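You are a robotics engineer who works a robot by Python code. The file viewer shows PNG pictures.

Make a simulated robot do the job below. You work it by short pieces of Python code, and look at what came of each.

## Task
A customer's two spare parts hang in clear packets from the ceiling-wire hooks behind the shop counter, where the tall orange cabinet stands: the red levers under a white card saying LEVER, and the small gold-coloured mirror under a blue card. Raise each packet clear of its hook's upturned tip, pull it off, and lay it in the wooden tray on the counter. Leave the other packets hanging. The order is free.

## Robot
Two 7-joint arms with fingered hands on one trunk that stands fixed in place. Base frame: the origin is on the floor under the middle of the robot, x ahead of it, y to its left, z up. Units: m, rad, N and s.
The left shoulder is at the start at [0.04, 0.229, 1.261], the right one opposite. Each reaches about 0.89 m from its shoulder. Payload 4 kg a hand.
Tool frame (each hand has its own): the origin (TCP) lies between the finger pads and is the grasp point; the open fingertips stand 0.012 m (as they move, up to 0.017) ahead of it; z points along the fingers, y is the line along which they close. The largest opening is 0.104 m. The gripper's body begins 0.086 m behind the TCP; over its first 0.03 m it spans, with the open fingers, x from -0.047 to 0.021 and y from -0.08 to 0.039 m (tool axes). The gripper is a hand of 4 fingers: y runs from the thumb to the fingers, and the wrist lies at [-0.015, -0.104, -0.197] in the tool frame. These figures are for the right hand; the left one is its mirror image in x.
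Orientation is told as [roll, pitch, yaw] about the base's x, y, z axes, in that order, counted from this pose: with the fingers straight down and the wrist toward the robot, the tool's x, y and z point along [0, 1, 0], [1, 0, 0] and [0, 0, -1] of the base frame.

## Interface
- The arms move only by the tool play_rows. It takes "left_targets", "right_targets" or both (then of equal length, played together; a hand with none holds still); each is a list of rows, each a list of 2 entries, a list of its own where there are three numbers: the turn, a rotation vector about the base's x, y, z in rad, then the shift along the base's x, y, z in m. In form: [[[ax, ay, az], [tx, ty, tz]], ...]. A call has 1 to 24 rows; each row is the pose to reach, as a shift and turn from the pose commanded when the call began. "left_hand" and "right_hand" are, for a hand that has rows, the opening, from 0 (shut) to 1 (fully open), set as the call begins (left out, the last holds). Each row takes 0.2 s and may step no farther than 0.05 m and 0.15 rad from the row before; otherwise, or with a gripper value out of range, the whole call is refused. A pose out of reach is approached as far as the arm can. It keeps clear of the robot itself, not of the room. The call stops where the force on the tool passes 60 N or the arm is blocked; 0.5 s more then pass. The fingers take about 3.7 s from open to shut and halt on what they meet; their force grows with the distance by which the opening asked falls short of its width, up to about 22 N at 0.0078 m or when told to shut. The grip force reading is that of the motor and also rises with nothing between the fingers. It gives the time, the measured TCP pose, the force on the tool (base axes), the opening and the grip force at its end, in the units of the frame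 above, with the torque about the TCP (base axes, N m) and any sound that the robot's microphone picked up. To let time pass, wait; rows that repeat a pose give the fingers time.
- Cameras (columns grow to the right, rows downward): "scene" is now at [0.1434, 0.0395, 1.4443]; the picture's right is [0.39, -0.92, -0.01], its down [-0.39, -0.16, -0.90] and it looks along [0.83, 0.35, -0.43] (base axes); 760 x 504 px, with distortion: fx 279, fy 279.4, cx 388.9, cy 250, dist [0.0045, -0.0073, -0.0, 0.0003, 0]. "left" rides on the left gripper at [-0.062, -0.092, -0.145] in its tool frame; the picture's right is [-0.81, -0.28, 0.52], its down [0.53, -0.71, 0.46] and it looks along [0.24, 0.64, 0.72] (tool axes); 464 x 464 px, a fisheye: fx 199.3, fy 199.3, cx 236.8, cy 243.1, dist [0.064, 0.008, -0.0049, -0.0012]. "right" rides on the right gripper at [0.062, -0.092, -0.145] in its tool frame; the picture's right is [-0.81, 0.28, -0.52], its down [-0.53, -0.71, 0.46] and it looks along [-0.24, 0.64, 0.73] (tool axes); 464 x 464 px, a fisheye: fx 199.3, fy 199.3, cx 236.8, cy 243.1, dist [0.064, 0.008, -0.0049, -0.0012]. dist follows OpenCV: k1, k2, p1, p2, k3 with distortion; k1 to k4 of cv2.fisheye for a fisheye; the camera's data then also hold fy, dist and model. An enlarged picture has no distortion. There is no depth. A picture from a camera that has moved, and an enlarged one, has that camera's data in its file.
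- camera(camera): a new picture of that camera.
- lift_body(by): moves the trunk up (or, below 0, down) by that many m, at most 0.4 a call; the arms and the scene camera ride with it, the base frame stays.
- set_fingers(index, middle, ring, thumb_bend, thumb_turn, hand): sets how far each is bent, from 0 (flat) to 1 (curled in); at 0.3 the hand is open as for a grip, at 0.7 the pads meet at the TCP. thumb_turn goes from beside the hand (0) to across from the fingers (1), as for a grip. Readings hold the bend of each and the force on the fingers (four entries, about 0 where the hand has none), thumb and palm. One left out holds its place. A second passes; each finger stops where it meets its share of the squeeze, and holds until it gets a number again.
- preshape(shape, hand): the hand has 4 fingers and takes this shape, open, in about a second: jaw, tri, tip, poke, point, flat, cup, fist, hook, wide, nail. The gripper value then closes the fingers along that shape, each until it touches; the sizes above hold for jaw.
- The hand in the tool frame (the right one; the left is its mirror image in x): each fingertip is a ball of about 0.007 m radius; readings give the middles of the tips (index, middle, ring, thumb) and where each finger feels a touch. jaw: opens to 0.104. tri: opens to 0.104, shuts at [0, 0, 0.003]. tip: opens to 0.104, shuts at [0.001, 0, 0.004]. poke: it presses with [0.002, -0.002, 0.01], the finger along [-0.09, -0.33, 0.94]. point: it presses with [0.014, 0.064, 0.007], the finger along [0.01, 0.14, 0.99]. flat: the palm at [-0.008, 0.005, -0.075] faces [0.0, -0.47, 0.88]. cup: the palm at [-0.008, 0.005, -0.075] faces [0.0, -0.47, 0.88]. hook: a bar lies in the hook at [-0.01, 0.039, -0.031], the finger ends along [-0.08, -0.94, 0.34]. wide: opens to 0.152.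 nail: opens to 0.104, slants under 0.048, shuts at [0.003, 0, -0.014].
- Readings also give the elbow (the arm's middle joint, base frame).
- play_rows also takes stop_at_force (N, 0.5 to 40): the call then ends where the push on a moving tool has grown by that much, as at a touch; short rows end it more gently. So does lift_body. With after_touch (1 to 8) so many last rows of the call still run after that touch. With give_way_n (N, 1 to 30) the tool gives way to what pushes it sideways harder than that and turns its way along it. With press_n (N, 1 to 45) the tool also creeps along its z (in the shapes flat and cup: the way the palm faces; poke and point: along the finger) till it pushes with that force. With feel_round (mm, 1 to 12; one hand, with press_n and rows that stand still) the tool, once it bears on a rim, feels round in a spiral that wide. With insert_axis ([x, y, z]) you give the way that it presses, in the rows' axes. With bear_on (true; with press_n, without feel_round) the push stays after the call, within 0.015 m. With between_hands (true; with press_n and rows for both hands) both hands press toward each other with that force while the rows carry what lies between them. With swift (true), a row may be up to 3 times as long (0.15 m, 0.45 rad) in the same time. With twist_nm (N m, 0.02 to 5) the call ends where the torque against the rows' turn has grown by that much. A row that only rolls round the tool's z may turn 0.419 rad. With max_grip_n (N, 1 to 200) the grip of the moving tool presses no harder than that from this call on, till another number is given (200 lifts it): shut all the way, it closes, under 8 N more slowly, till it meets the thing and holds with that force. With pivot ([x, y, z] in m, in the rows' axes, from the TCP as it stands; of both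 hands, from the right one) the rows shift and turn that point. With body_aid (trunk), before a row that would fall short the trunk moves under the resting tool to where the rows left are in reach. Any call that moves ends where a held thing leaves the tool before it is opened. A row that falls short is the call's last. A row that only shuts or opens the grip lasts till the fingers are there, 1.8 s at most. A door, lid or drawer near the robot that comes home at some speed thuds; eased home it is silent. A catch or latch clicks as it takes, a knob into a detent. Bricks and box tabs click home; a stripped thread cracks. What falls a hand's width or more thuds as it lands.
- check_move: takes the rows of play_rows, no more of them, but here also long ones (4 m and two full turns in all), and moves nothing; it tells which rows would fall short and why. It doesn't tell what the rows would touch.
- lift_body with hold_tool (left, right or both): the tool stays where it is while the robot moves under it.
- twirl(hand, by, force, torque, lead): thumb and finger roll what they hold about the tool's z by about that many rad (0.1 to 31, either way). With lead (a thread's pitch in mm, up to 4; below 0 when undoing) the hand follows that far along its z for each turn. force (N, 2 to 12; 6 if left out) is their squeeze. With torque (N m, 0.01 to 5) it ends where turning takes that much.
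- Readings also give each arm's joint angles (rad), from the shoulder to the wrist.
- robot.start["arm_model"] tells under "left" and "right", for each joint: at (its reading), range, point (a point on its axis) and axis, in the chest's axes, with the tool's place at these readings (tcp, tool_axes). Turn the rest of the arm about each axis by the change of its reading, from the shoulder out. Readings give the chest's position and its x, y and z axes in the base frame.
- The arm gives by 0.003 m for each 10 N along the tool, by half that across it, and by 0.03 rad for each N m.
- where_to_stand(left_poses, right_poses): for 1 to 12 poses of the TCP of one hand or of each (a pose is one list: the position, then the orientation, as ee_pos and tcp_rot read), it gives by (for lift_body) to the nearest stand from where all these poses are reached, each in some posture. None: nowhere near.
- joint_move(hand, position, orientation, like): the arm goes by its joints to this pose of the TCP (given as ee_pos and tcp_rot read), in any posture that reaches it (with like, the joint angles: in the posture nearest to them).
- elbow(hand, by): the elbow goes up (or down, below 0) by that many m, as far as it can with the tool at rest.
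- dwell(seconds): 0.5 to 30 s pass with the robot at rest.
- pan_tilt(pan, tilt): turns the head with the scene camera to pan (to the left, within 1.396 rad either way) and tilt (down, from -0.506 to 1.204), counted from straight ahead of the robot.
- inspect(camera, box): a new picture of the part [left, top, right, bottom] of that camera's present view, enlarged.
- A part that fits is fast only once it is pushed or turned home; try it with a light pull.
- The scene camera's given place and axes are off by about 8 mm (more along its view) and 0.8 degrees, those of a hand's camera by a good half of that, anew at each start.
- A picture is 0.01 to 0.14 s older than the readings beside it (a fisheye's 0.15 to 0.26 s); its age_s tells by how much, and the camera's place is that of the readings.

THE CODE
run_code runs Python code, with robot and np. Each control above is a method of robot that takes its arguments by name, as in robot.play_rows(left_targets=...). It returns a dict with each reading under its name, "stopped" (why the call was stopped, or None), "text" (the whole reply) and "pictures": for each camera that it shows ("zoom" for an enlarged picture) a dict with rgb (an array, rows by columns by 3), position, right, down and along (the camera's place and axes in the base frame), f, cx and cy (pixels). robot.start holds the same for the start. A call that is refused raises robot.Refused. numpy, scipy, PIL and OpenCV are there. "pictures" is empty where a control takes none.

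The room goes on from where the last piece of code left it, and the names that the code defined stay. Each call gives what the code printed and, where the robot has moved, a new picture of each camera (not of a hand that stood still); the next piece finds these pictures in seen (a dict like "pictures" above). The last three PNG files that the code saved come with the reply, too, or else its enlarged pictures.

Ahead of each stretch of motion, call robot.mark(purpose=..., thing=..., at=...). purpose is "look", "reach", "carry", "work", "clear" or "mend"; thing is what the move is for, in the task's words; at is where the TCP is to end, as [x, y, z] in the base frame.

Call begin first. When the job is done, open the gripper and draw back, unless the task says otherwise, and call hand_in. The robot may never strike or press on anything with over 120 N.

Request:
begin()

```text
The code runs in /workdir/runs/start0.
time: 0.0
left_ee_pos: [0.5198, 0.2303, 1.4657]
left_tcp_rot: [0.003, 0.0, 0.004]
left_contact_force: [0.7, 0.3, 0.6]
left_torque: [0.02, -0.01, -0.04]
left_opening: 0.1037
left_gripper_force: 0.1
left_shape: jaw
left_bend: [0.3, 0.3, 0.3, 0.3, 0.97]
left_finger forces: [0.0, 0.1, 0.0, 0.1, 0.0, 0.0]
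left_fingertips: [[-0.0062, 0.0583, 0.0029], [0.0114, 0.0587, 0.0036], [0.0278, 0.0605, 0.0], [0.0, -0.0581, 0.0021]]
left_joint angles: [2.187, 0.67, -1.18, 1.426, 1.478, -1.929, 0.735]
left_elbow: [0.2684, 0.4211, 1.4356]
right_ee_pos: [0.4543, -0.0153, 1.4669]
right_tcp_rot: [-0.002, -0.002, 0.0]
right_contact_force: [-0.3, 0.6, 0.9]
right_torque: [-0.04, -0.03, 0.01]
right_opening: 0.1037
right_gripper_force: 0.0
right_shape: jaw
right_bend: [0.3, 0.3, 0.3, 0.3, 0.97]
right_finger forces: [0.0, 0.0, 0.1, 0.1, 0.0, 0.1]
right_fingertips: [[0.0059, 0.0587, 0.0025], [-0.0111, 0.0589, 0.004], [-0.0278, 0.0594, 0.0], [-0.0003, -0.058, 0.0014]]
right_joint angles: [2.513, 0.307, -1.546, 1.445, -1.318, 1.712, -1.983]
right_elbow: [0.2382, -0.3031, 1.535]
trunk travel left (down, up): [-0.465, 0.042]
chest position: [0.0169, 0.0008, 1.261]
chest axes: [[0.9999, 0.0003, -0.0136], [-0.0003, 1.0, 0.0], [0.0136, 0.0, 0.9999]]
head pan, tilt: [0.398, 0.428]
at 0 s; pictures: scene, right, left
```

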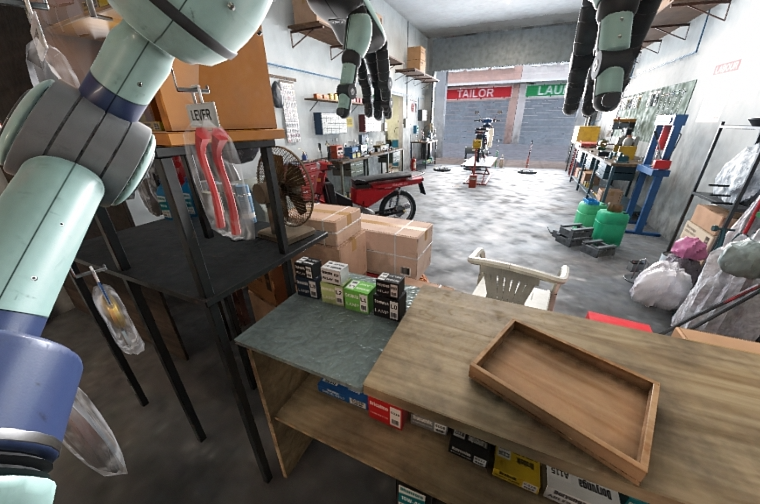

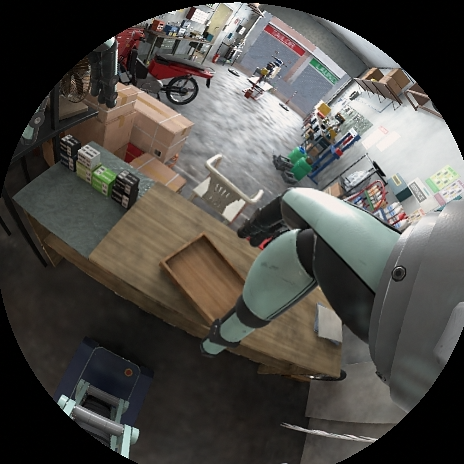

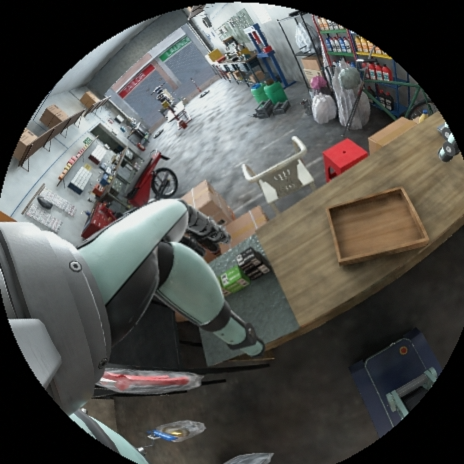

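```python
import json
s=robot.start
print({k:(v if k not in('pictures','text') else None) for k,v in s.items()})
for k,p in s['pictures'].items():
    print(k,{a:(b if a!='rgb' else b.shape) for a,b in p.items()})
from PIL import Image
z1=robot.inspect(camera='scene',box=[150,60,290,250])
Image.fromarray(z1['pictures']['zoom']['rgb']).save('z1.png')
z2=robot.inspect(camera='scene',box=[50,240,170,370])
Image.fromarray(z2['pictures']['zoom']['rgb']).save('z2.png')
z3=robot.inspect(camera='left',box=[70,330,290,464])
Image.fromarray(z3['pictures']['zoom']['rgb']).save('z3.png')
print(z1['text'])
print({a:(b if a!='rgb' else b.shape) for a,b in z1['pictures']['zoom'].items()})
```

```text
{'stopped': None, 'text': None, 'time': 0.0, 'left_ee_pos': [0.5198, 0.2303, 1.4657], 'left_tcp_rot': [0.003, 0.0, 0.004], 'left_contact_force': [0.7, 0.3, 0.6], 'left_torque': [0.02, -0.01, -0.04], 'left_opening': 0.1037, 'left_gripper_force': 0.1, 'left_shape': 'jaw', 'left_bend': [0.3, 0.3, 0.3, 0.3, 0.97], 'left_finger forces': [0.0, 0.1, 0.0, 0.1, 0.0, 0.0], 'left_fingertips': [[-0.0062, 0.0583, 0.0029], [0.0114, 0.0587, 0.0036], [0.0278, 0.0605, 0.0], [0.0, -0.0581, 0.0021]], 'left_joint angles': [2.187, 0.67, -1.18, 1.426, 1.478, -1.929, 0.735], 'left_elbow': [0.2684, 0.4211, 1.4356], 'right_ee_pos': [0.4543, -0.0153, 1.4669], 'right_tcp_rot': [-0.002, -0.002, 0.0], 'right_contact_force': [-0.3, 0.6, 0.9], 'right_torque': [-0.04, -0.03, 0.01], 'right_opening': 0.1037, 'right_gripper_force': 0.0, 'right_shape': 'jaw', 'right_bend': [0.3, 0.3, 0.3, 0.3, 0.97], 'right_finger forces': [0.0, 0.0, 0.1, 0.1, 0.0, 0.1], 'right_fingertips': [[0.0059, 0.0587, 0.0025], [-0.0111, 0.0589, 0.004], [-0.0278, 0.0594, 0.0], [-0.0003, -0.058, 0.0014]], 'right_joint angles': [2.513, 0.307, -1.546, 1.445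, -1.318, 1.712, -1.983], 'right_elbow': [0.2382, -0.3031, 1.535], 'trunk travel left (down, up)': [-0.465, 0.042], 'chest position': [0.0169, 0.0008, 1.261], 'chest axes': [[0.9999, 0.0003, -0.0136], [-0.0003, 1.0, 0.0], [0.0136, 0.0, 0.9999]], 'head pan, tilt': [0.398, 0.428], 'pictures': None, 'arm_model': {'left': {'at': [2.18637, 0.67003, -1.17897, 1.42681, 1.47812, -1.92807, 0.73426], 'range': [[-1.15192, 2.96706], [-0.40143, 2.56563], [-2.56563, 2.56563], [0.03491, 2.51327], [-2.86234, 2.86234], [-2.00713, 2.00713], [-3.00197, 3.00197]], 'point': [[0.0229, 0.1579, 0.0007], [0.0229, 0.2289, 0.0007], [0.0884, 0.2931, 0.0484], [0.2485, 0.4208, 0.1793], [0.2996, 0.3793, 0.2616], [0.37, 0.2446, 0.4131], [0.4042, 0.2448, 0.37]], 'axis': [[0.0, -1.0, 0.0], [-0.5885, 0.0, 0.8085], [-0.6337, -0.621, -0.4613], [0.7356, -0.2993, -0.6077], [-0.3278, 0.6277, -0.706], [-0.5222, -0.7432, -0.4184], [-0.6229, -0.0027, 0.7823]], 'slides': [False, False, False, False, False, False, False], 'tcp': [0.4797, 0.2302, 0.2187], 'tool_axes': [[-0.0027, 1.0, 0.0013], [0.9996, 0.0027, 0.0267], [0.0267, 0.0013, -0.9996]]}, 'right': {'at': [2.51258, 0.30718, -1.54584, 1.44461, -1.3172, 1.71287, -1.98322], 'range': [[-1.15192, 2.96706], [-0.40143, 2.56563], [-2.56563, 2.56563], [0.03491, 2.51327], [-2.86234, 2.86234], [-2.00713, 2.00713], [-3.00197, 3.00197]], 'point': [[0.0229, -0.1579, 0.0007], [0.0229, -0.2289, 0.0007], [0.0798, -0.2602, 0.0811], [0.2172, -0.3041, 0.2768], [0.2556, -0.2253, 0.3353], [0.3033, -0.0307, 0.4119], [0.3376, -0.0308, 0.369]], 'axis': [[0.0, -1.0, 0.0], [0.8165, 0.0, -0.5774], [0.5503, -0.3024, 0.7783], [-0.8206, -0.0239, 0.571], [0.2222, 0.9072, 0.3572], [-0.7156, 0.4006, -0.5723], [0.6242, -0.0013, -0.7813]], 'slides': [False, False, False, False, False, False, False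], 'tcp': [0.4133, -0.016, 0.2177], 'tool_axes': [[0.0006, 1.0, -0.0012], [0.9996, -0.0006, 0.0283], [0.0283, -0.0012, -0.9996]]}}}
scene {'position': array([0.1434, 0.0395, 1.4443]), 'right': array([ 0.3879, -0.9217, -0.0052]), 'down': array([-0.3945, -0.1608, -0.9047]), 'along': array([ 0.833,  0.353, -0.426]), 'f': 279.0, 'cx': 388.9, 'cy': 250.0, 'fy': 279.4, 'dist': array([ 0.0045, -0.0073, -0.    ,  0.0003,  0.    ]), 'model': 'radial', 'age_s': 0.081, 'rgb': (504, 760, 3)}
right {'position': array([0.3611, 0.0454, 1.6106]), 'right': array([ 0.2735, -0.8103,  0.5183]), 'down': array([-0.7136, -0.5322, -0.4555]), 'along': array([ 0.6449, -0.2453, -0.7237]), 'f': 199.3, 'cx': 236.8, 'cy': 243.1, 'fy': 199.3, 'dist': array([ 0.064 ,  0.008 , -0.0049, -0.0012]), 'model': 'fisheye', 'age_s': 0.182, 'rgb': (464, 464, 3)}
left {'position': array([0.4277, 0.1674, 1.61  ]), 'right': array([-0.2723, -0.8114, -0.5171]), 'down': array([-0.7163,  0.5298, -0.4541]), 'along': array([ 0.6424,  0.2467, -0.7255]), 'f': 199.3, 'cx': 236.8, 'cy': 243.1, 'fy': 199.3, 'dist': array([ 0.064 ,  0.008 , -0.0049, -0.0012]), 'model': 'fisheye', 'age_s': 0.19, 'rgb': (464, 464, 3)}
2.64 times; it has an f, cx and cy of its own
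{'position': array([0.1434, 0.0395, 1.4443]), 'right': array([ 0.3879, -0.9217, -0.0052]), 'down': array([-0.3945, -0.1608, -0.9047]), 'along': array([ 0.833,  0.353, -0.426]), 'f': 737.6, 'cx': 828.5, 'cy': 504.4, 'age_s': 0.081, 'rgb': (505, 760, 3)}
at 0 s; pictures: z1.png, z2.png, z3.png
```

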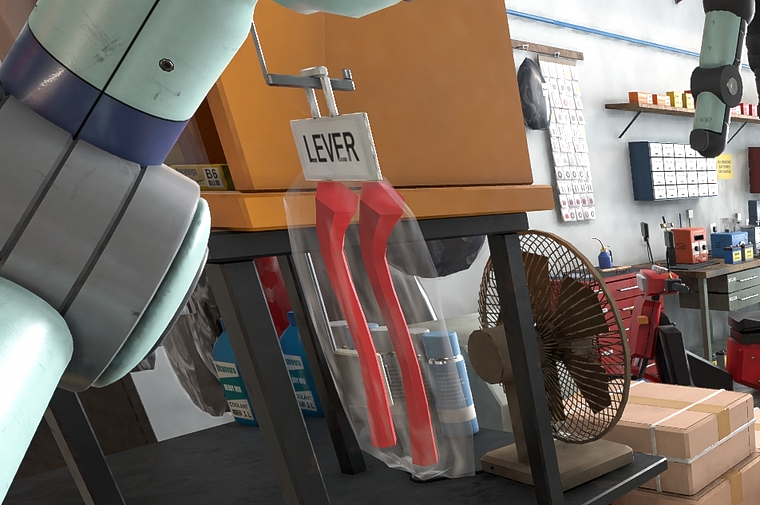

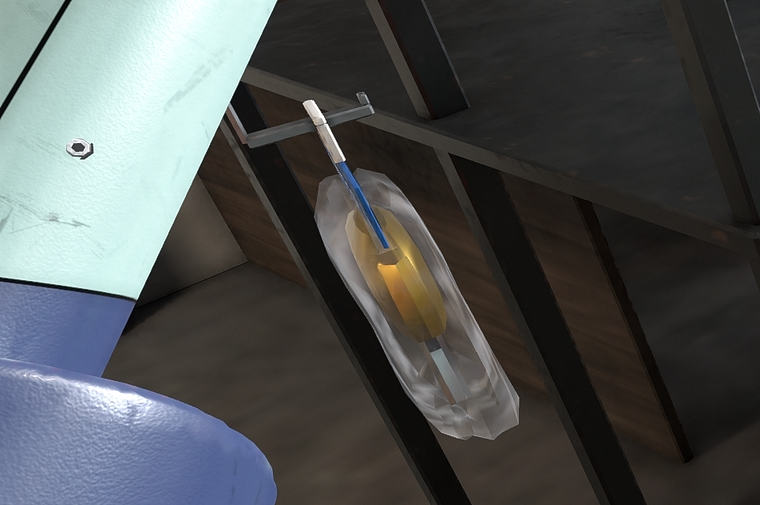

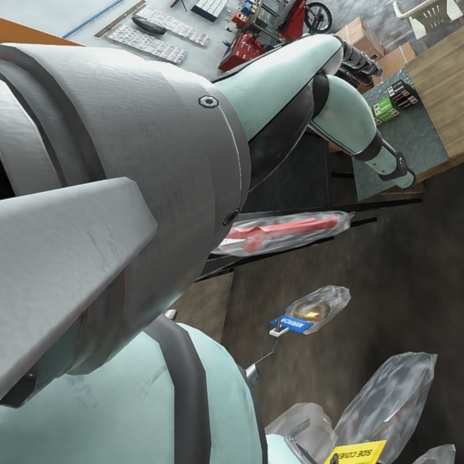

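```python
import cv2
from scipy.spatial.transform import Rotation as Rot
def ray(p,u,v):
    m=p.get('model')
    K=np.array([[p['f'],0,p['cx']],[0,p.get('fy',p['f']),p['cy']],[0,0,1.]])
    pt=np.array([[[u,v]]],float)
    if m=='fisheye': x,y=cv2.fisheye.undistortPoints(pt,K,np.array(p['dist'],float))[0,0]
    elif m=='radial': x,y=cv2.undistortPoints(pt,K,np.array(p['dist'],float))[0,0]
    else: x,y=(u-p['cx'])/p['f'],(v-p['cy'])/p.get('fy',p['f'])
    d=np.array(p['along'])+x*np.array(p['right'])+y*np.array(p['down'])
    return np.array(p['position'],float),d/np.linalg.norm(d)
def tri(*rs):
    A=np.zeros((3,3));b=np.zeros(3)
    for o,d in rs:
        M=np.eye(3)-np.outer(d,d);A+=M;b+=M@o
    X=np.linalg.solve(A,b)
    return X,[round(float(np.linalg.norm(np.cross(X-o,d))),4) for o,d in rs]
def proj(p,X):
    X=np.atleast_2d(np.array(X,float))-np.array(p['position'])
    c=np.stack([X@np.array(p['right']),X@np.array(p['down']),X@np.array(p['along'])],1)
    K=np.array([[p['f'],0,p['cx']],[0,p.get('fy',p['f']),p['cy']],[0,0,1.]])
    m=p.get('model')
    if m=='fisheye':
        r=np.hypot(c[:,0],c[:,1]);th=np.arctan2(r,c[:,2]);k=p['dist']
        td=th*(1+k[0]*th**2+k[1]*th**4+k[2]*th**6+k[3]*th**8)
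        return np.stack([K[0,0]*td*c[:,0]/r+K[0,2],K[1,1]*td*c[:,1]/r+K[1,2]],1)
    d=np.array(p['dist'],float) if m=='radial' else np.zeros(5)
    return cv2.projectPoints(c,np.zeros(3),np.zeros(3),K,d)[0][:,0]
def onplane(r,z):
    o,d=r;return o+d*(z-o[2])/d[2]
def zoom(cam,box,name=None):
    z=robot.inspect(camera=cam,box=box)['pictures']['zoom']
    if name: Image.fromarray(z['rgb']).save(name)
    return z
np.set_printoptions(precision=4,suppress=True)
P0=s['pictures']
a1=zoom('left',[125,400,215,464],'a1.png')
a2=zoom('left',[80,340,170,420],'a2.png')
a3=zoom('scene',[160,70,240,150],'a3.png')
for a in (a1,a2,a3):print({k:(b if k!='rgb' else b.shape) for k,b in a.items()})
```

```text
{'position': array([0.4277, 0.1674, 1.61  ]), 'right': array([-0.2723, -0.8114, -0.5171]), 'down': array([-0.7163,  0.5298, -0.4541]), 'along': array([ 0.6424,  0.2467, -0.7255]), 'f': 230.5, 'cx': 494.3, 'cy': -30.7, 'age_s': 0.19, 'rgb': (464, 464, 3)}
{'position': array([0.4277, 0.1674, 1.61  ]), 'right': array([-0.2723, -0.8114, -0.5171]), 'down': array([-0.7163,  0.5298, -0.4541]), 'along': array([ 0.6424,  0.2467, -0.7255]), 'f': 496.5, 'cx': 647.3, 'cy': -266.6, 'age_s': 0.19, 'rgb': (464, 464, 3)}
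{'position': array([0.1434, 0.0395, 1.4443]), 'right': array([ 0.3879, -0.9217, -0.0052]), 'down': array([-0.3945, -0.1608, -0.9047]), 'along': array([ 0.833,  0.353, -0.426]), 'f': 1743.9, 'cx': 1563.9, 'cy': 1128.2, 'age_s': 0.081, 'rgb': (505, 760, 3)}
at 0 s; pictures: a1.png, a2.png, a3.png
```

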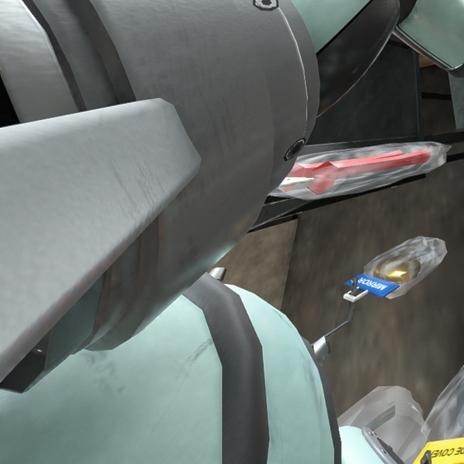

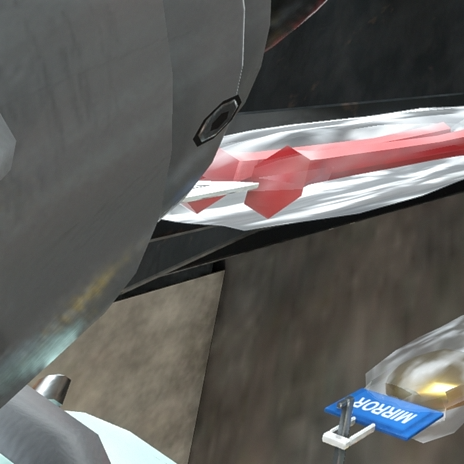

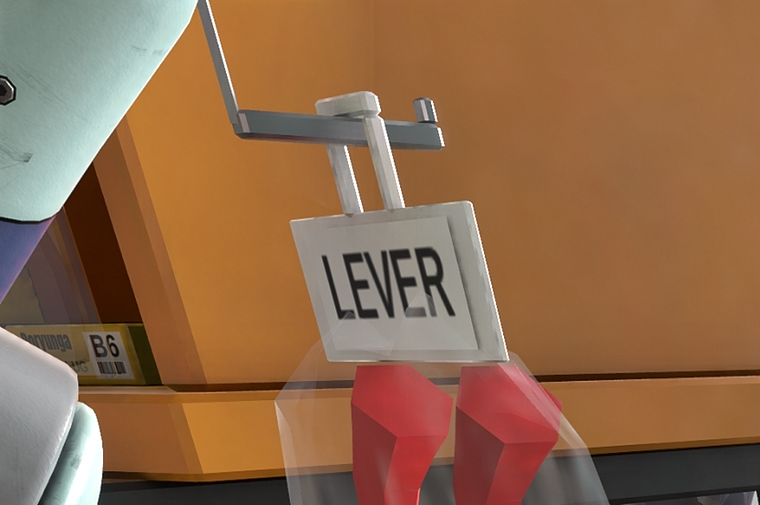

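```python
Z1=z1['pictures']['zoom'];Z2=z2['pictures']['zoom']
print('mirror tip',tri(ray(Z2,362,95),ray(a2,345,402)))
print('mirror loop',tri(ray(Z2,311,104),ray(a2,334,440)))
print('lever card low right',tri(ray(a3,505,360),ray(a2,258,186)))
X,_=tri(ray(Z2,311,104),ray(a2,334,440))
u,v=proj(P0['left'],X)[0];print(u,v, proj(P0['right'],X))
b1=zoom('left',[int(u-6),int(v-14),int(u+20),int(v+12)],'b1.png')
b2=zoom('scene',[70,255,130,315],'b2.png')
X,_=tri(ray(a3,505,360),ray(a2,258,186))
print(proj(P0['right'],X))
b3=zoom('right',[0,120,70,230],'b3.png')
for a in (b1,b2,b3):print({k:(b if k!='rgb' else b.shape) for k,b in a.items()})
```

```text
mirror tip (array([0.3681, 0.7541, 1.1907]), [0.0068, 0.0068])
mirror loop (array([0.3508, 0.7603, 1.1931]), [0.0071, 0.0071])
lever card low right (array([0.4777, 0.4741, 1.4385]), [0.0071, 0.0071])
152.45274962205002 435.7270934973182 [[-68.1604 173.2235]]
[[-23.9174  92.9844]]
{'position': array([0.4277, 0.1674, 1.61  ]), 'right': array([-0.2723, -0.8114, -0.5171]), 'down': array([-0.7163,  0.5298, -0.4541]), 'along': array([ 0.6424,  0.2467, -0.7255]), 'f': 1195.6, 'cx': 909.6, 'cy': -1419.1, 'age_s': 0.19, 'rgb': (464, 464, 3)}
{'position': array([0.1434, 0.0395, 1.4443]), 'right': array([ 0.3879, -0.9217, -0.0052]), 'down': array([-0.3945, -0.1608, -0.9047]), 'along': array([ 0.833,  0.353, -0.426]), 'f': 2329.4, 'cx': 2806.2, 'cy': -41.7, 'age_s': 0.081, 'rgb': (505, 760, 3)}
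{'position': array([0.3611, 0.0454, 1.6106]), 'right': array([ 0.2735, -0.8103,  0.5183]), 'down': array([-0.7136, -0.5322, -0.4555]), 'along': array([ 0.6449, -0.2453, -0.7237]), 'f': 224.9, 'cx': 482.2, 'cy': 482.2, 'age_s': 0.182, 'rgb': (464, 464, 3)}
at 0 s; pictures: b1.png, b2.png, b3.png
```

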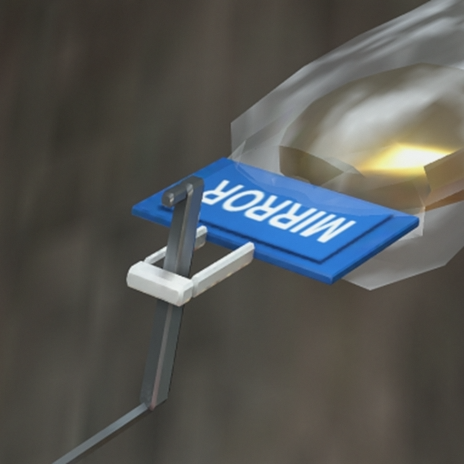

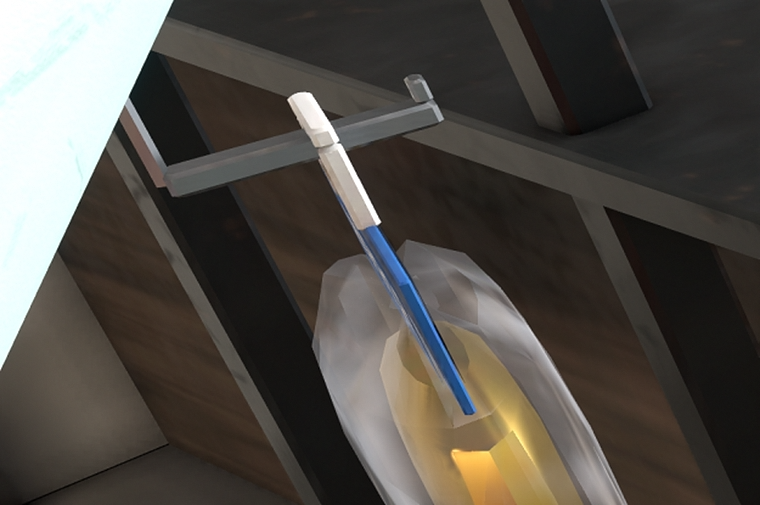

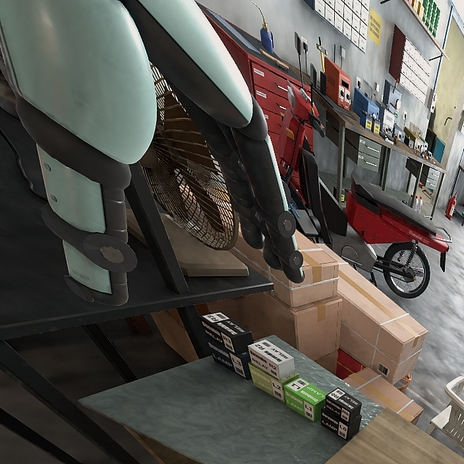

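```python
pts={'corner':((168,180),(153,403)),'end':((437,110),(195,186)),'tiptop':((414,79),(169,200)),'loopnear':((321,135),(186,294)),'loopfar':((299,96),(130,274)),
'cardTN':((404,284),(331,281)),'cardBN':((470,413),(418,220)),'legnear':((371,224),(250,251))}
for k,(a,b) in pts.items(): print(k,tri(ray(b2,*a),ray(b1,*b)))
t1=zoom('scene',[455,305,675,495],'t1.png')
t2=zoom('left',[315,175,440,275],'t2.png')
t3=zoom('right',[150,220,270,340],'t3.png')
```

```text
corner (array([0.3256, 0.767 , 1.1848]), [0.0081, 0.0081])
end (array([0.3682, 0.7549, 1.1836]), [0.0084, 0.0084])
tiptop (array([0.3679, 0.7571, 1.1916]), [0.0082, 0.0082])
loopnear (array([0.3465, 0.7485, 1.1893]), [0.0078, 0.0078])
loopfar (array([0.3542, 0.7765, 1.19  ]), [0.0083, 0.0083])
cardTN (array([0.336 , 0.7107, 1.1645]), [0.0077, 0.0077])
cardBN (array([0.3363, 0.7122, 1.1285]), [0.0074, 0.0074])
legnear (array([0.3472, 0.7503, 1.1648]), [0.0082, 0.0082])
at 0 s; pictures: t1.png, t2.png, t3.png
```

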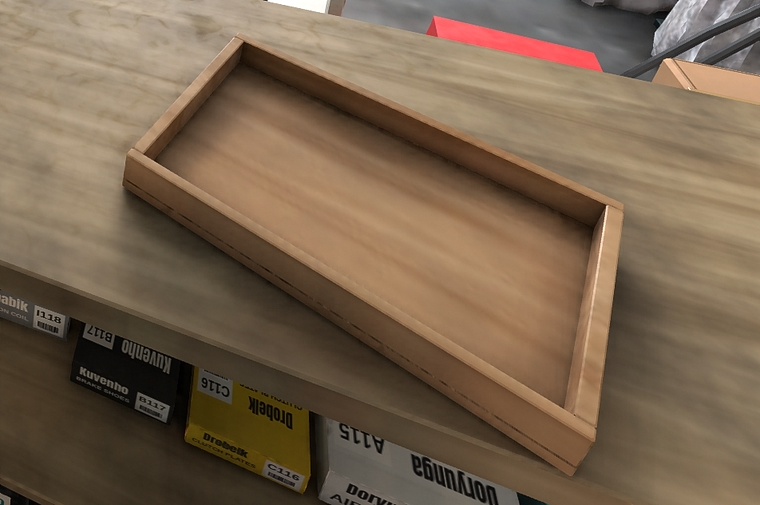

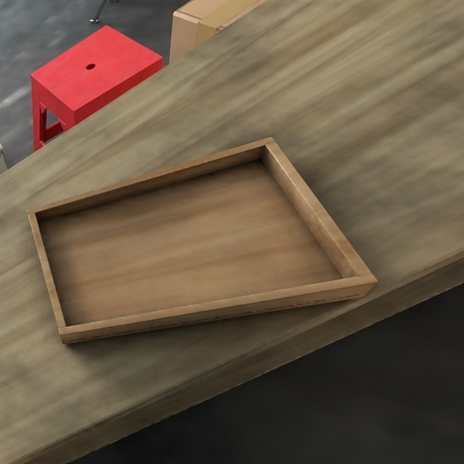

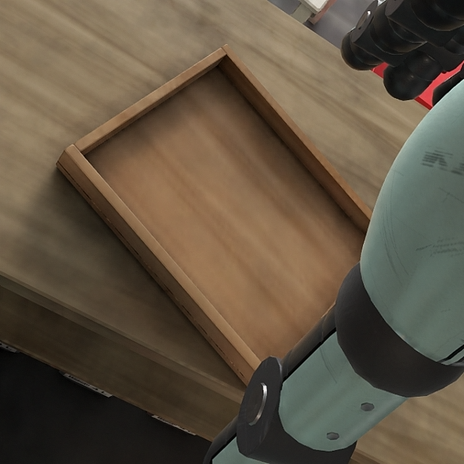

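```python
tr={'FL':((238,34),(27,211),(225,45)),'NL':((127,152),(58,334),(66,150)),'NR':((595,440),(377,281),None),'FR':((624,205),(272,137),None)}
for k,(a,b,c) in tr.items():
    rs=[ray(t1,*a),ray(t2,*b)]+([ray(t3,*c)] if c else [])
    print(k,tri(*rs))
def virt(cam,P,X,half,N=500):
    # upright pinhole view aimed at X, spanning +-half m there
    o=np.array(P['position']);a=np.array(X)-o;D=np.linalg.norm(a);a/=D
    r=np.cross(a,[0,0,1.]);r/=np.linalg.norm(r);d=np.cross(a,r)
    cs=np.array([X+half*(i*r+j*d) for i in(-1,1) for j in(-1,1)])
    uv=proj(P,cs);H,W=P['rgb'].shape[:2]
    box=[int(max(0,uv[:,0].min())),int(max(0,uv[:,1].min())),int(min(W,uv[:,0].max()+1)),int(min(H,uv[:,1].max()+1))]
    z=zoom(cam,box)
    f=N/2*D/half
    uu,vv=np.meshgrid(np.arange(N),np.arange(N))
    dirs=a+((uu-N/2)/f)[...,None]*r+((vv-N/2)/f)[...,None]*d
    zz=dirs@z['along']
    mx=(dirs@z['right'])/zz*z['f']+z['cx'];my=(dirs@z['down'])/zz*z['f']+z['cy']
    img=cv2.remap(z['rgb'],mx.astype('f4'),my.astype('f4'),cv2.INTER_CUBIC)
    return dict(rgb=img,position=z['position'],right=r,down=d,along=a,f=f,cx=N/2,cy=N/2,src=z,cam=cam)
targets=[([8,0.5,1.6],1.6),([0.75,0.45,0.9],0.2),([1.5,1.0,0.6],0.5),([3,1.6,0.6],0.8),([0.6,0,0.9],0.25),([3.5,-1.2,0.6],0.9),([1.1,0,0.8],0.3),([5,3,1.5],1.2),([2,-1,.6],0.6)]
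V=[]
for X,h in targets:
    V.append({c:virt(c,P0[c],np.array(X,float),h) for c in('scene','left','right')})
Image.fromarray(np.vstack([np.hstack([cv2.resize(v[c]['rgb'],(200,200)) for v in V]) for c in('scene','left','right')])).save('v.png')
```

```text
FL (array([ 0.9928, -0.0409,  0.8374]), [0.0087, 0.0014, 0.0073])
NL (array([0.7306, 0.0612, 0.8482]), [0.0073, 0.003, 0.0046])
NR (array([ 0.5964, -0.2871,  0.8461]), [0.0031, 0.0031])
FR (array([ 0.8594, -0.3945,  0.837 ]), [0.0032, 0.0032])
at 0 s; pictures: v.png
```

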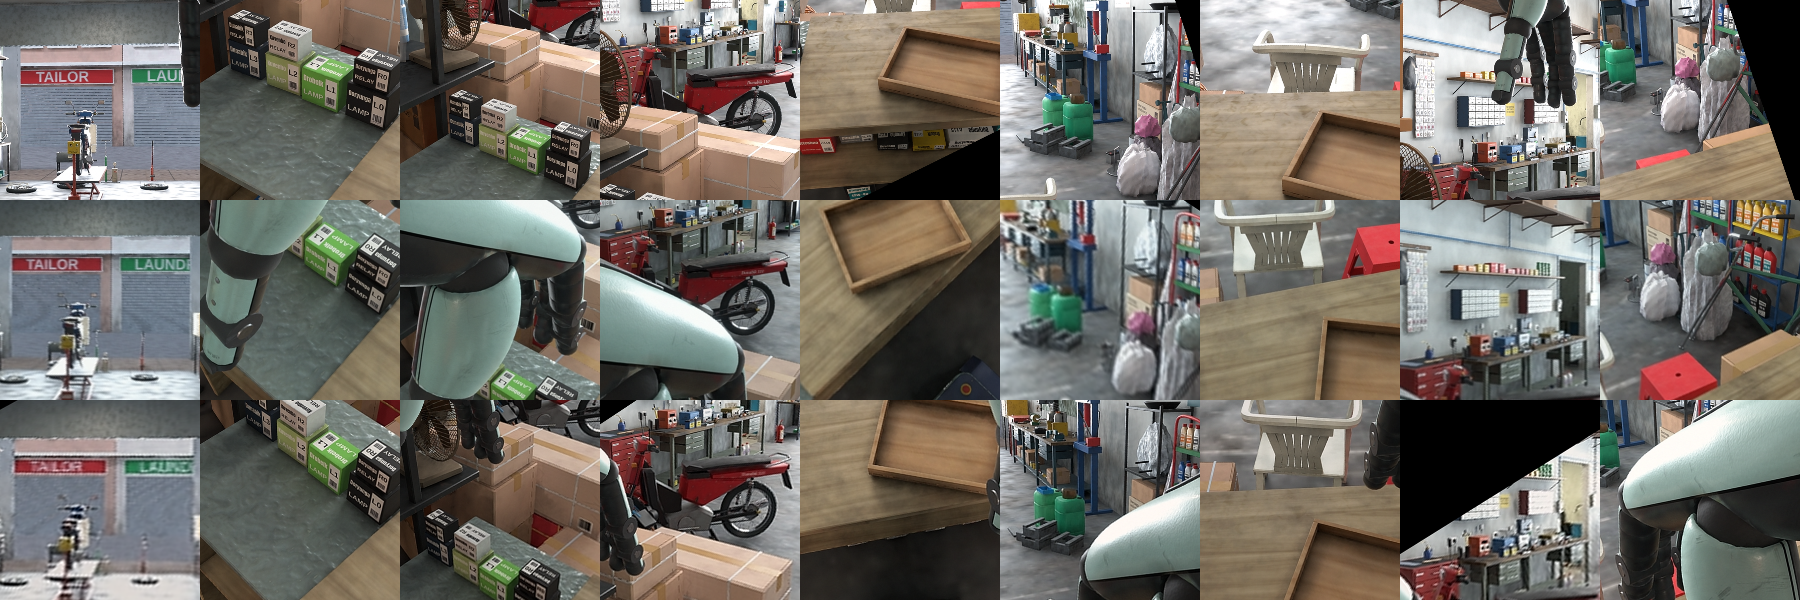

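```python
from scipy.optimize import least_squares
sift=cv2.SIFT_create(contrastThreshold=0.02)
def match(A,B,ratio=0.7):
    ka,da=sift.detectAndCompute(cv2.cvtColor(A['rgb'],cv2.COLOR_RGB2GRAY),None)
    kb,db=sift.detectAndCompute(cv2.cvtColor(B['rgb'],cv2.COLOR_RGB2GRAY),None)
    if da is None or db is None: return []
    out=[]
    for m,n in cv2.BFMatcher().knnMatch(da,db,k=2):
        if m.distance<ratio*n.distance: out.append((ka[m.queryIdx].pt,kb[m.trainIdx].pt))
    return out
def camR(p): 
    R=np.stack([p['right'],p['down'],p['along']],1);U,_,Vt=np.linalg.svd(R);return U@Vt
def obs(cam,p,u,v):
    o,d=ray(p,u,v);R=camR(p.get('src',p));return (cam,o,R,R.T@d)
M=[]
for i,v in enumerate(V):
    for a,b in(('scene','left'),('scene','right'),('left','right')):
        ms=match(v[a],v[b]);k=[]
        for pa,pb in ms:
            ra,rb=ray(v[a],*pa),ray(v[b],*pb)
            n=np.cross(rb[0]-ra[0],ra[1]);n/=np.linalg.norm(n)
            if abs(n@rb[1])<0.04:k.append((obs(a,v[a],*pa),obs(b,v[b],*pb),1.))
        np.random.shuffle(k);M+=k[:25];print(i,a,b,len(ms),len(k),end=' | ')
for k,(a,b) in pts.items(): M.append((obs('scene',b2,*a),obs('left',b1,*b),1.5))
for k,(a,b,c) in tr.items():
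    M.append((obs('scene',t1,*a),obs('left',t2,*b),1.))
    if c: M+= [(obs('scene',t1,*a),obs('right',t3,*c),1.),(obs('left',t2,*b),obs('right',t3,*c),1.)]
CI={'scene':0,'left':1,'right':2}
sig=np.array([[.006,.006,.009,.009,.009,.009],[.003,.003,.004,.005,.005,.005],[.003,.003,.004,.005,.005,.005]])
def pack(O): return (np.array([CI[o[0]] for o in O]),np.array([o[1] for o in O]),np.array([o[2] for o in O]),np.array([o[3] for o in O]))
def apply(x,pk):
    ci,o,R,d=pk;x=x.reshape(3,6)
    return o+np.einsum('nij,nj->ni',R,x[ci,:3]),np.einsum('nij,nj->ni',R,Rot.from_rotvec(x[ci,3:]).apply(d))
KP=[]
def calib():
    A=pack([m[0] for m in M]);B=pack([m[1] for m in M]);w=np.array([m[2] for m in M])
    if KP: Kp=pack([k[0] for k in KP]);KX=np.array([k[1] for k in KP]);Ks=np.array([k[2] for k in KP])
    def epi(x):
        oa,da=apply(x,A);ob,db=apply(x,B);t=ob-oa
        return np.einsum('ni,ni->n',np.cross(t,da),db)/np.sqrt((np.cross(t,da)**2).sum(1)+(np.cross(t,db)**2).sum(1))
    x=np.zeros(18)
    for sc in(0.01,0.003,0.001):
        def f(x):
            e=epi(x)/sc;e=np.sign(e)*np.sqrt(np.log1p(e**2))*w
            r=[e,x/sig.ravel()]
            if KP:
                o,d=apply(x,Kp);r.append((np.cross(KX-o,d)/Ks[:,None]).ravel())
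            return np.concatenate(r)
        r=least_squares(f,x,x_scale=0.01);x=r.x
    print('\nmed err',np.median(abs(epi(np.zeros(18)))),np.median(abs(epi(x))));print(x.reshape(3,6));print(np.sqrt(np.diag(np.linalg.inv(r.jac.T@r.jac))).reshape(3,6))
    return x
CX=calib()
def cray(cam,p,u,v):
    o,d=apply(CX,pack([obs(cam,p,u,v)]));return o[0],d[0]
def cproj(cam,p,X):
    R=camR(p.get('src',p));x=CX.reshape(3,6)[CI[cam]];o=np.array(p['position'])
    X=np.atleast_2d(np.array(X,float))
    c=Rot.from_rotvec(x[3:]).inv().apply((X-o-R@x[:3])@R)
    return proj(p,o+c@R.T)
for k,(a,b) in pts.items(): print(k,tri(cray('scene',b2,*a),cray('left',b1,*b)))
for k,(a,b,c) in tr.items():
    print(k,tri(*([cray('scene',t1,*a),cray('left',t2,*b)]+([cray('right',t3,*c)] if c else []))))
print('lever card low right',tri(cray('scene',a3,505,360),cray('left',a2,258,186)))
```

```text
0 scene left 58 55 | 0 scene right 23 20 | 0 left right 50 45 | 1 scene left 60 46 | 1 scene right 121 107 | 1 left right 272 247 | 2 scene left 27 9 | 2 scene right 67 52 | 2 left right 112 100 | 3 scene left 118 108 | 3 scene right 126 116 | 3 left right 273 269 | 4 scene left 13 7 | 4 scene right 11 7 | 4 left right 16 14 | 5 scene left 71 62 | 5 scene right 242 236 | 5 left right 41 40 | 6 scene left 21 7 | 6 scene right 18 12 | 6 left right 51 40 | 7 scene left 82 72 | 7 scene right 71 51 | 7 left right 151 143 | 8 scene left 60 55 | 8 scene right 42 35 | 8 left right 45 33 | 
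med err 0.007579483897626424 0.0004055041564468094
[[ 0.0003 -0.0027 -0.0082  0.0105 -0.0138 -0.0002]
 [-0.0011 -0.0017 -0.0017 -0.0024  0.0027  0.002 ]
 [-0.0021  0.0014  0.0032 -0.0005  0.0045 -0.0001]]
[[0.0023 0.0047 0.0039 0.0033 0.0033 0.0033]
 [0.0025 0.0021 0.0027 0.0033 0.0033 0.0032]
 [0.0022 0.0021 0.0026 0.0033 0.0033 0.0032]]
corner (array([0.3198, 0.7762, 1.1894]), [0.0, 0.0])
end (array([0.3629, 0.7629, 1.1889]), [0.0003, 0.0003])
tiptop (array([0.3626, 0.7653, 1.1968]), [0.0, 0.0])
loopnear (array([0.341 , 0.7568, 1.1943]), [0.0002, 0.0002])
loopfar (array([0.3487, 0.7855, 1.195 ]), [0.0, 0.0])
cardTN (array([0.3307, 0.718 , 1.1694]), [0.0002, 0.0002])
cardBN (array([0.3309, 0.7189, 1.1336]), [0.0001, 0.0001])
legnear (array([0.3417, 0.7584, 1.1697]), [0.0003, 0.0003])
FL (array([ 0.9697, -0.0339,  0.8655]), [0.0004, 0.0007, 0.0006])
NL (array([0.7212, 0.0638, 0.8671]), [0.001, 0.0021, 0.0025])
NR (array([ 0.5886, -0.2732,  0.8677]), [0.0006, 0.0006])
FR (array([ 0.8392, -0.371 ,  0.8665]), [0.0, 0.0])
lever card low right (array([0.4739, 0.4766, 1.4461]), [0.0001, 0.0001])
at 0 s; pictures: none, as the robot has not moved
```

```python
c1=zoom('left',[95,355,210,405],'c1.png')
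c2=zoom('left',[190,430,290,464],'c2.png')
c0=zoom('scene',[30,370,150,490])
robot.mark(purpose='look',thing='hanging packets',at=s['left_ee_pos'])
r=robot.pan_tilt(pan=1.05,tilt=0.2)
print(r['text'])
```

```text
time: 1.4
left_ee_pos: [0.5199, 0.2303, 1.465]
left_tcp_rot: [0.003, 0.001, 0.004]
left_contact_force: [-1.0, -0.4, 0.3]
left_torque: [-0.02, -0.01, 0.0]
left_opening: 0.1037
left_gripper_force: 0.1
left_shape: jaw
left_bend: [0.3, 0.3, 0.3, 0.3, 0.97]
left_finger forces: [0.0, 0.0, 0.0, 0.1, 0.0, 0.1]
left_fingertips: [[-0.0062, 0.0583, 0.0029], [0.0114, 0.0587, 0.0036], [0.0278, 0.0605, 0.0], [0.0, -0.0581, 0.0021]]
left_joint angles: [2.185, 0.672, -1.18, 1.429, 1.478, -1.929, 0.735]
left_elbow: [0.2684, 0.4211, 1.4356]
right_ee_pos: [0.4532, -0.0175, 1.4657]
right_tcp_rot: [-0.002, -0.001, 0.0]
right_contact_force: [-0.6, -0.5, 0.7]
right_torque: [0.02, 0.01, 0.0]
right_opening: 0.1037
right_gripper_force: 0.1
right_shape: jaw
right_bend: [0.3, 0.3, 0.3, 0.3, 0.97]
right_finger forces: [0.0, 0.1, 0.0, 0.1, 0.0, 0.0]
right_fingertips: [[0.0059, 0.0587, 0.0025], [-0.0111, 0.0589, 0.004], [-0.0278, 0.0594, 0.0], [-0.0003, -0.058, 0.0014]]
right_joint angles: [2.512, 0.309, -1.546, 1.447, -1.318, 1.712, -1.983]
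right_elbow: [0.2341, -0.3061, 1.5345]
trunk travel left (down, up): [-0.465, 0.042]
chest position: [0.0168, 0.0008, 1.261]
chest axes: [[0.9999, 0.0003, -0.0135], [-0.0003, 1.0, 0.0], [0.0135, 0.0, 0.9999]]
head pan, tilt: [1.051, 0.202]
at 1 s; pictures: scene, c1.png, c2.png
```

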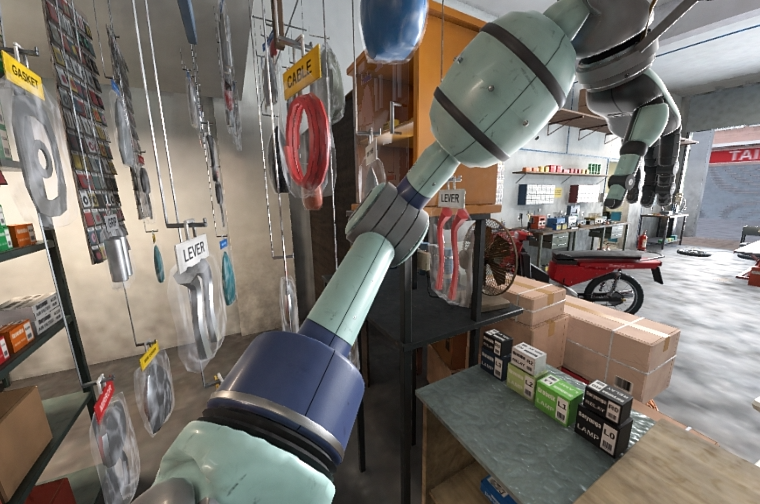

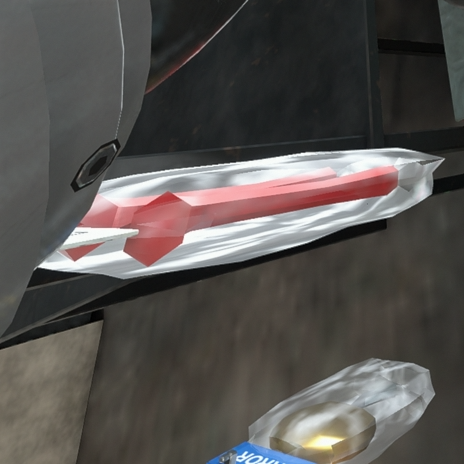

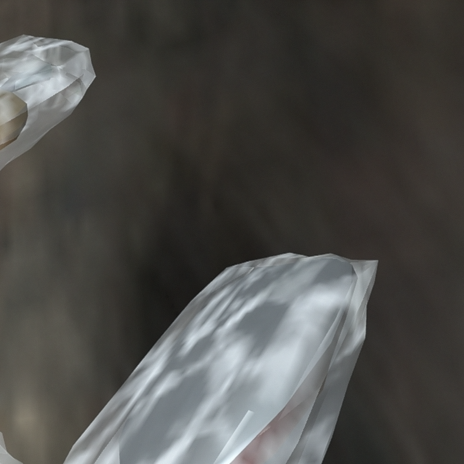

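```python
S1=seen['scene'];print({k:v for k,v in S1.items() if k!='rgb'})
d1=zoom('scene',[420,165,490,215],'d1.png')
d2=zoom('scene',[400,165,520,315],'d2.png')
Z3=z3['pictures']['zoom']
Image.fromarray(np.hstack([c0['rgb'][:464],Z3['rgb']])).save('c0.png')
```

```text
{'position': array([0.1012, 0.0899, 1.4681]), 'right': array([ 0.8681, -0.4962, -0.0117]), 'down': array([-0.1126, -0.174 , -0.9783]), 'along': array([ 0.4834,  0.8506, -0.2069]), 'f': 279.0, 'cx': 388.9, 'cy': 250.0, 'fy': 279.4, 'dist': array([ 0.0045, -0.0073, -0.    ,  0.0003,  0.    ]), 'model': 'radial', 'age_s': 0.082}
at 1 s; pictures: d1.png, d2.png, c0.png
```

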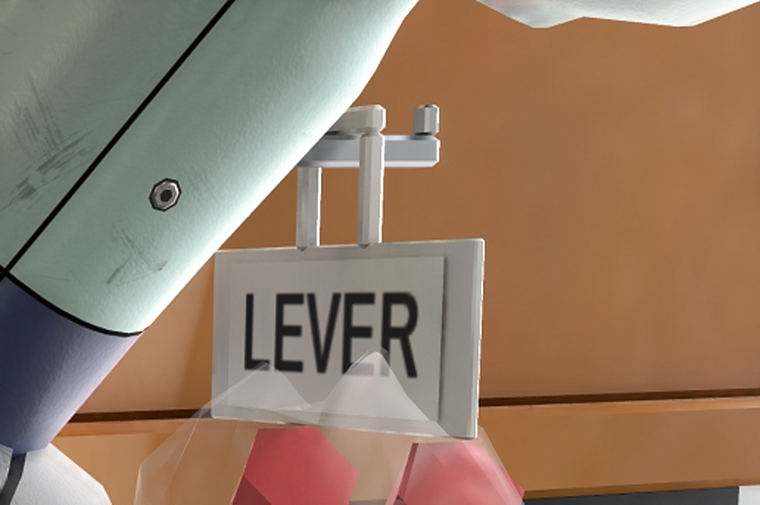

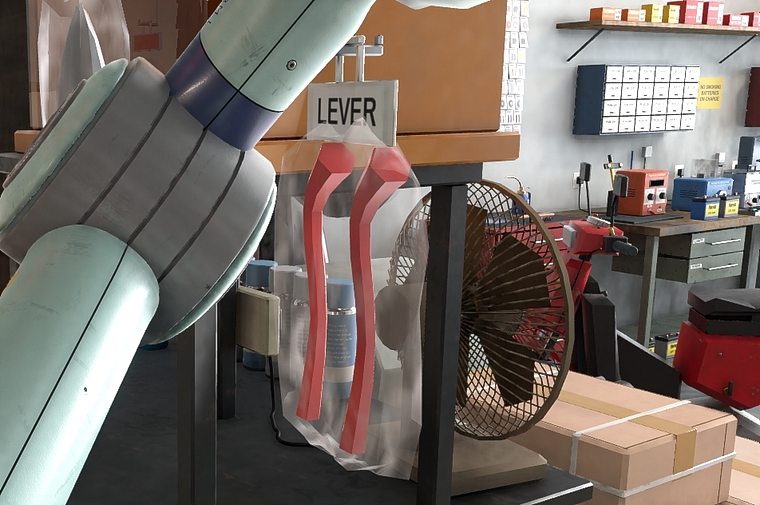

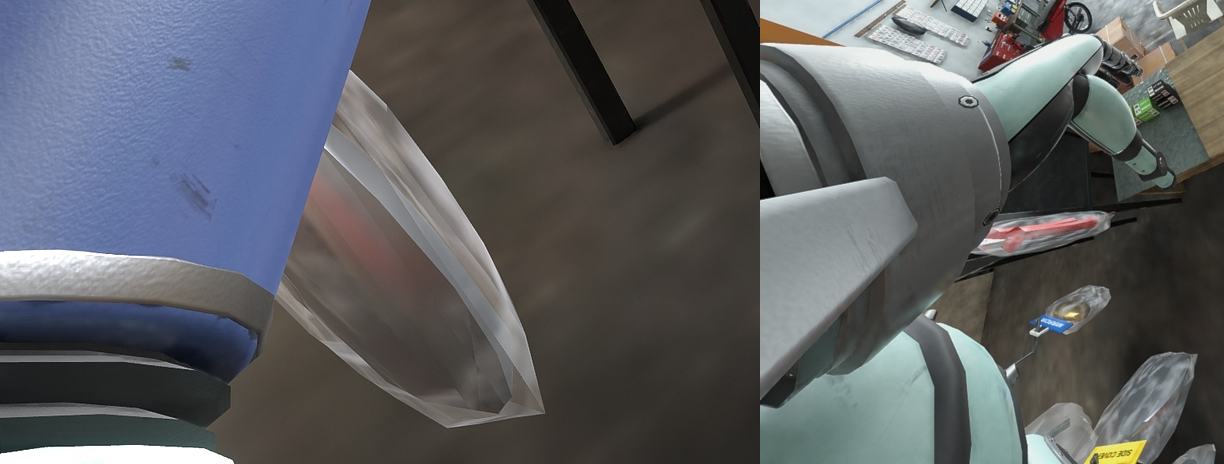

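```python
lp={'TN':((471,201),(484,239)),'BN':((508,360),(477,438)),'TF':((290,220),(215,252)),'BF':((329,361),(212,417)),'tiptop':((423,99),(427,105)),'endlow':((444,147),(439,166)),'legN':((394,209),(370,244)),'legF':((352,213),(308,248)),'loopN':((368,92),(374,105))}
for k,(a,b) in lp.items(): print(k,tri(cray('scene',a3,*a),cray('scene',d1,*b)))
BN,e=tri(cray('scene',a3,507,360),cray('scene',d1,476,438),cray('left',a2,258,186));print('BN3',BN,e)
LB,e=tri(cray('scene',Z1,424,464),cray('scene',d2,351,452),cray('left',c1,397,181));print('near lever bottom',LB,e)
print('near lever knob',tri(cray('scene',d2,410,174),cray('left',c1,187,231)))
print('bag corner',tri(cray('scene',Z1,474,477),cray('left',c1,445,160)))
print('side cover bottom corner',tri(cray('scene',c0,544,413),cray('left',c2,377,261)))
print('mirror bottom corner',tri(cray('scene',Z2,518,425),cray('left',c2,95,76)))
# card direction from the left camera: lower edge at BN's height
print(onplane(cray('left',a2,258,186),BN[2]),onplane(cray('left',a2,200,181),BN[2]),onplane(cray('left',a2,185,200),BN[2]+0.045))
def onpl(r,p0,n):
    o,d=r;return o+d*((np.array(p0)-o)@n)/(d@n)
nM=np.array([0.963,-0.27,0]);pM=np.array([0.3448,0.7712,1.19]);eM=np.array([0.27,0.963,0])
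for nm,uv in dict(farT=(133,210),farB=(225,158),nearT=(331,281),nearB=(418,220)).items():
    X=onpl(cray('left',b1,*uv),pM,nM);print(nm,X,(X-pM)@eM)
e1=zoom('left',[145,410,212,450],'e1.png')
e2=zoom('left',[150,440,260,464],'e2.png')
```

```text
TN (array([0.4645, 0.4632, 1.4803]), [0.0006, 0.0006])
BN (array([0.4621, 0.4606, 1.4456]), [0.0007, 0.0007])
TF (array([0.489 , 0.5681, 1.4802]), [0.001, 0.001])
BF (array([0.4888, 0.5678, 1.4453]), [0.0008, 0.0008])
tiptop (array([0.4956, 0.5124, 1.5068]), [0.0006, 0.0006])
endlow (array([0.4922, 0.5048, 1.4951]), [0.0009, 0.0009])
legN (array([0.4709, 0.4999, 1.4801]), [0.0006, 0.0006])
legF (array([0.4758, 0.5231, 1.48  ]), [0.0008, 0.0008])
loopN (array([0.4764, 0.5061, 1.5061]), [0.0007, 0.0007])
BN3 [0.4742 0.4754 1.4455] [0.0008, 0.0019, 0.0011]
near lever bottom [0.4784 0.5071 1.2551] [0.0021, 0.0015, 0.0008]
near lever knob (array([0.4699, 0.4598, 1.4317]), [0.0025, 0.0025])
bag corner (array([0.4791, 0.4618, 1.2533]), [0.0002, 0.0002])
side cover bottom corner (array([0.1995, 0.5242, 0.9487]), [0.0003, 0.0003])
mirror bottom corner (array([0.338 , 0.7028, 1.0156]), [0.0038, 0.0038])
[0.4741 0.4775 1.4455] [0.4884 0.5298 1.4455] [0.4685 0.4396 1.4905]
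farT [0.3588 0.8213 1.1718] 0.05200583518302595
farB [0.3592 0.8224 1.135 ] 0.05318673166388037
nearT [0.3303 0.7195 1.1684] -0.053675727262825365
nearB [0.3307 0.7207 1.1319] -0.052417494636229384
at 1 s; pictures: e1.png, e2.png
```

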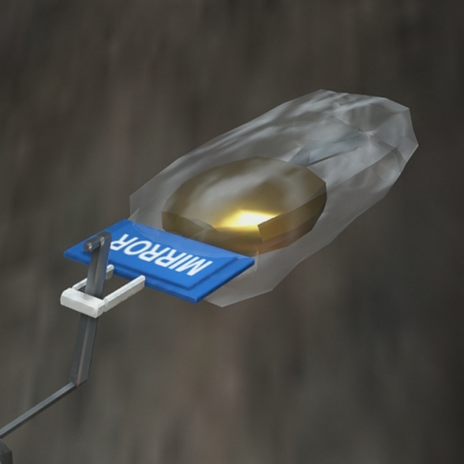

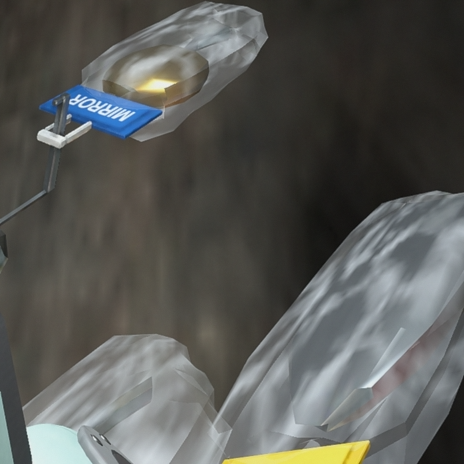

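```python
print('stand corner',tri(cray('scene',P0['scene'],209,299),cray('left',c1,385,222)))
nL=np.array([0.968,-0.25,0]);nL/=np.linalg.norm(nL);eL=np.array([-nL[1],nL[0],0])
for k,(a,b) in lp.items():
    X=onpl(cray('scene',a3,*a),BN,nL);Y=onpl(cray('scene',d1,*b),BN,nL);print(k,X,Y,round((X-BN)@eL,4),round((Y-BN)@eL,4))
for nm,uv in dict(n1=(361,230),n2=(363,290),n3=(362,360),n4=(351,452),f1=(313,230),f2=(318,290),f4=(308,418),bagN=(425,250),bagF=(277,250)).items():
    X=onpl(cray('scene',d2,*uv),BN,nL);print(nm,X,round((X-BN)@eL,4))
# side cover card
for uv in[(386,440),(338,447)]:
    print('sc card',onpl(cray('left',Z3,*uv),[0.1995,0.5242,0.95],nM))
AM=s['arm_model']['left']
q0=np.array(AM['at']);PT=np.array(AM['point']);AX=np.array(AM['axis']);AX/=np.linalg.norm(AX,axis=1)[:,None];RG=np.array(AM['range'])
def fk(q,chest=np.array([0.0168,0.0008,1.261]),CA=np.array(s['chest axes'])):
    R=np.eye(3);t=np.zeros(3);P=[]
    for i in range(7):
        P.append(R@PT[i]+t)
        Ri=Rot.from_rotvec(AX[i]*(q[i]-q0[i])).as_matrix()
        t=R@(PT[i]-Ri@PT[i])+t;R=R@Ri
    C=CA.T
    return C@(R@np.array(AM['tcp'])+t)+chest,C@R@np.array(AM['tool_axes']).T,np.array(P)@C.T+chest
print(fk(r['left_joint angles']))
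```

```text
stand corner (array([0.4823, 0.6928, 1.0634]), [0.0144, 0.0144])
TN [0.4742 0.4756 1.4818] [0.4736 0.473  1.4799] 0.0002 -0.0025
BN [0.4744 0.4763 1.4461] [0.4735 0.4728 1.4442] 0.0009 -0.0027
TF [0.5037 0.5896 1.4824] [0.5026 0.5855 1.4795] 0.1179 0.1137
BF [0.5037 0.5899 1.4458] [0.5026 0.5854 1.4436] 0.1182 0.1136
tiptop [0.4774 0.488  1.5044] [0.4793 0.4951 1.5049] 0.013 0.0204
endlow [0.4761 0.483  1.4939] [0.4779 0.4899 1.4935] 0.0079 0.015
legN [0.4857 0.5201 1.482 ] [0.4845 0.5154 1.4799] 0.0462 0.0413
legF [0.4926 0.5467 1.4823] [0.4912 0.5415 1.4796] 0.0736 0.0683
loopN [0.4851 0.5177 1.5082] [0.4845 0.5155 1.5062] 0.0437 0.0414
n1 [0.4827 0.5083 1.3927] 0.034
n2 [0.4814 0.5036 1.357 ] 0.0291
n3 [0.481  0.502  1.3139] 0.0274
n4 [0.4836 0.512  1.2508] 0.0378
f1 [0.4995 0.5734 1.3839] 0.1013
f2 [0.497  0.5639 1.3449] 0.0914
f4 [0.4999 0.5748 1.2516] 0.1027
bagN [0.4648 0.4392 1.3915] -0.0373
bagF [0.5148 0.6327 1.3611] 0.1624
sc card [0.2034 0.5381 1.155 ]
sc card [0.2198 0.5966 1.1959]
(array([0.4994, 0.232 , 1.472 ]), array([[-0.0048,  0.9999,  0.0111],
       [ 1.    ,  0.0048,  0.0025],
       [ 0.0025,  0.0111, -0.9999]]), array([[0.0397, 0.1587, 1.2614],
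       [0.0396, 0.2297, 1.2614],
       [0.1057, 0.2941, 1.308 ],
       [0.2675, 0.4222, 1.4364],
       [0.3199, 0.3807, 1.5178],
       [0.3927, 0.2459, 1.6681],
       [0.4262, 0.2462, 1.6245]]))
at 1 s; pictures: none, as the robot has not moved
```

```python
R0=np.array([[0,1,0],[1,0,0],[0,0,-1.]]).T
def toolR(rpy): return Rot.from_euler('xyz',rpy).as_matrix()@R0
def rpy(R): return Rot.from_matrix(R@R0.T).as_euler('xyz')
def tips(r,h='left'): return np.array(r[h+'_ee_pos'])+np.array(r[h+'_fingertips'])@toolR(r[h+'_tcp_rot']).T
def over(cam,z,Xs,rad=0.007,col=(255,255,0)):
    im=z['rgb'].copy()
    for X in Xs:
        u,v=cproj(cam,z,X)[0];D=(X-z['position'])@z['along']
        cv2.circle(im,(int(round(u)),int(round(v))),max(2,int(rad*z['f']/D)),col,1,cv2.LINE_AA)
    return im
T=tips(r)
g1=zoom('scene',[595,165,690,225]);g2=zoom('left',[195,215,275,365]);g3=zoom('right',[85,70,135,120])
Image.fromarray(over('scene',g1,T)).save('g1.png')
Image.fromarray(np.hstack([over('left',g2,T),over('right',g3,T)])).save('g2.png')
g4=zoom('scene',[520,0,760,220],'g4.png')
```

```text
at 1 s; pictures: g1.png, g2.png, g4.png
```

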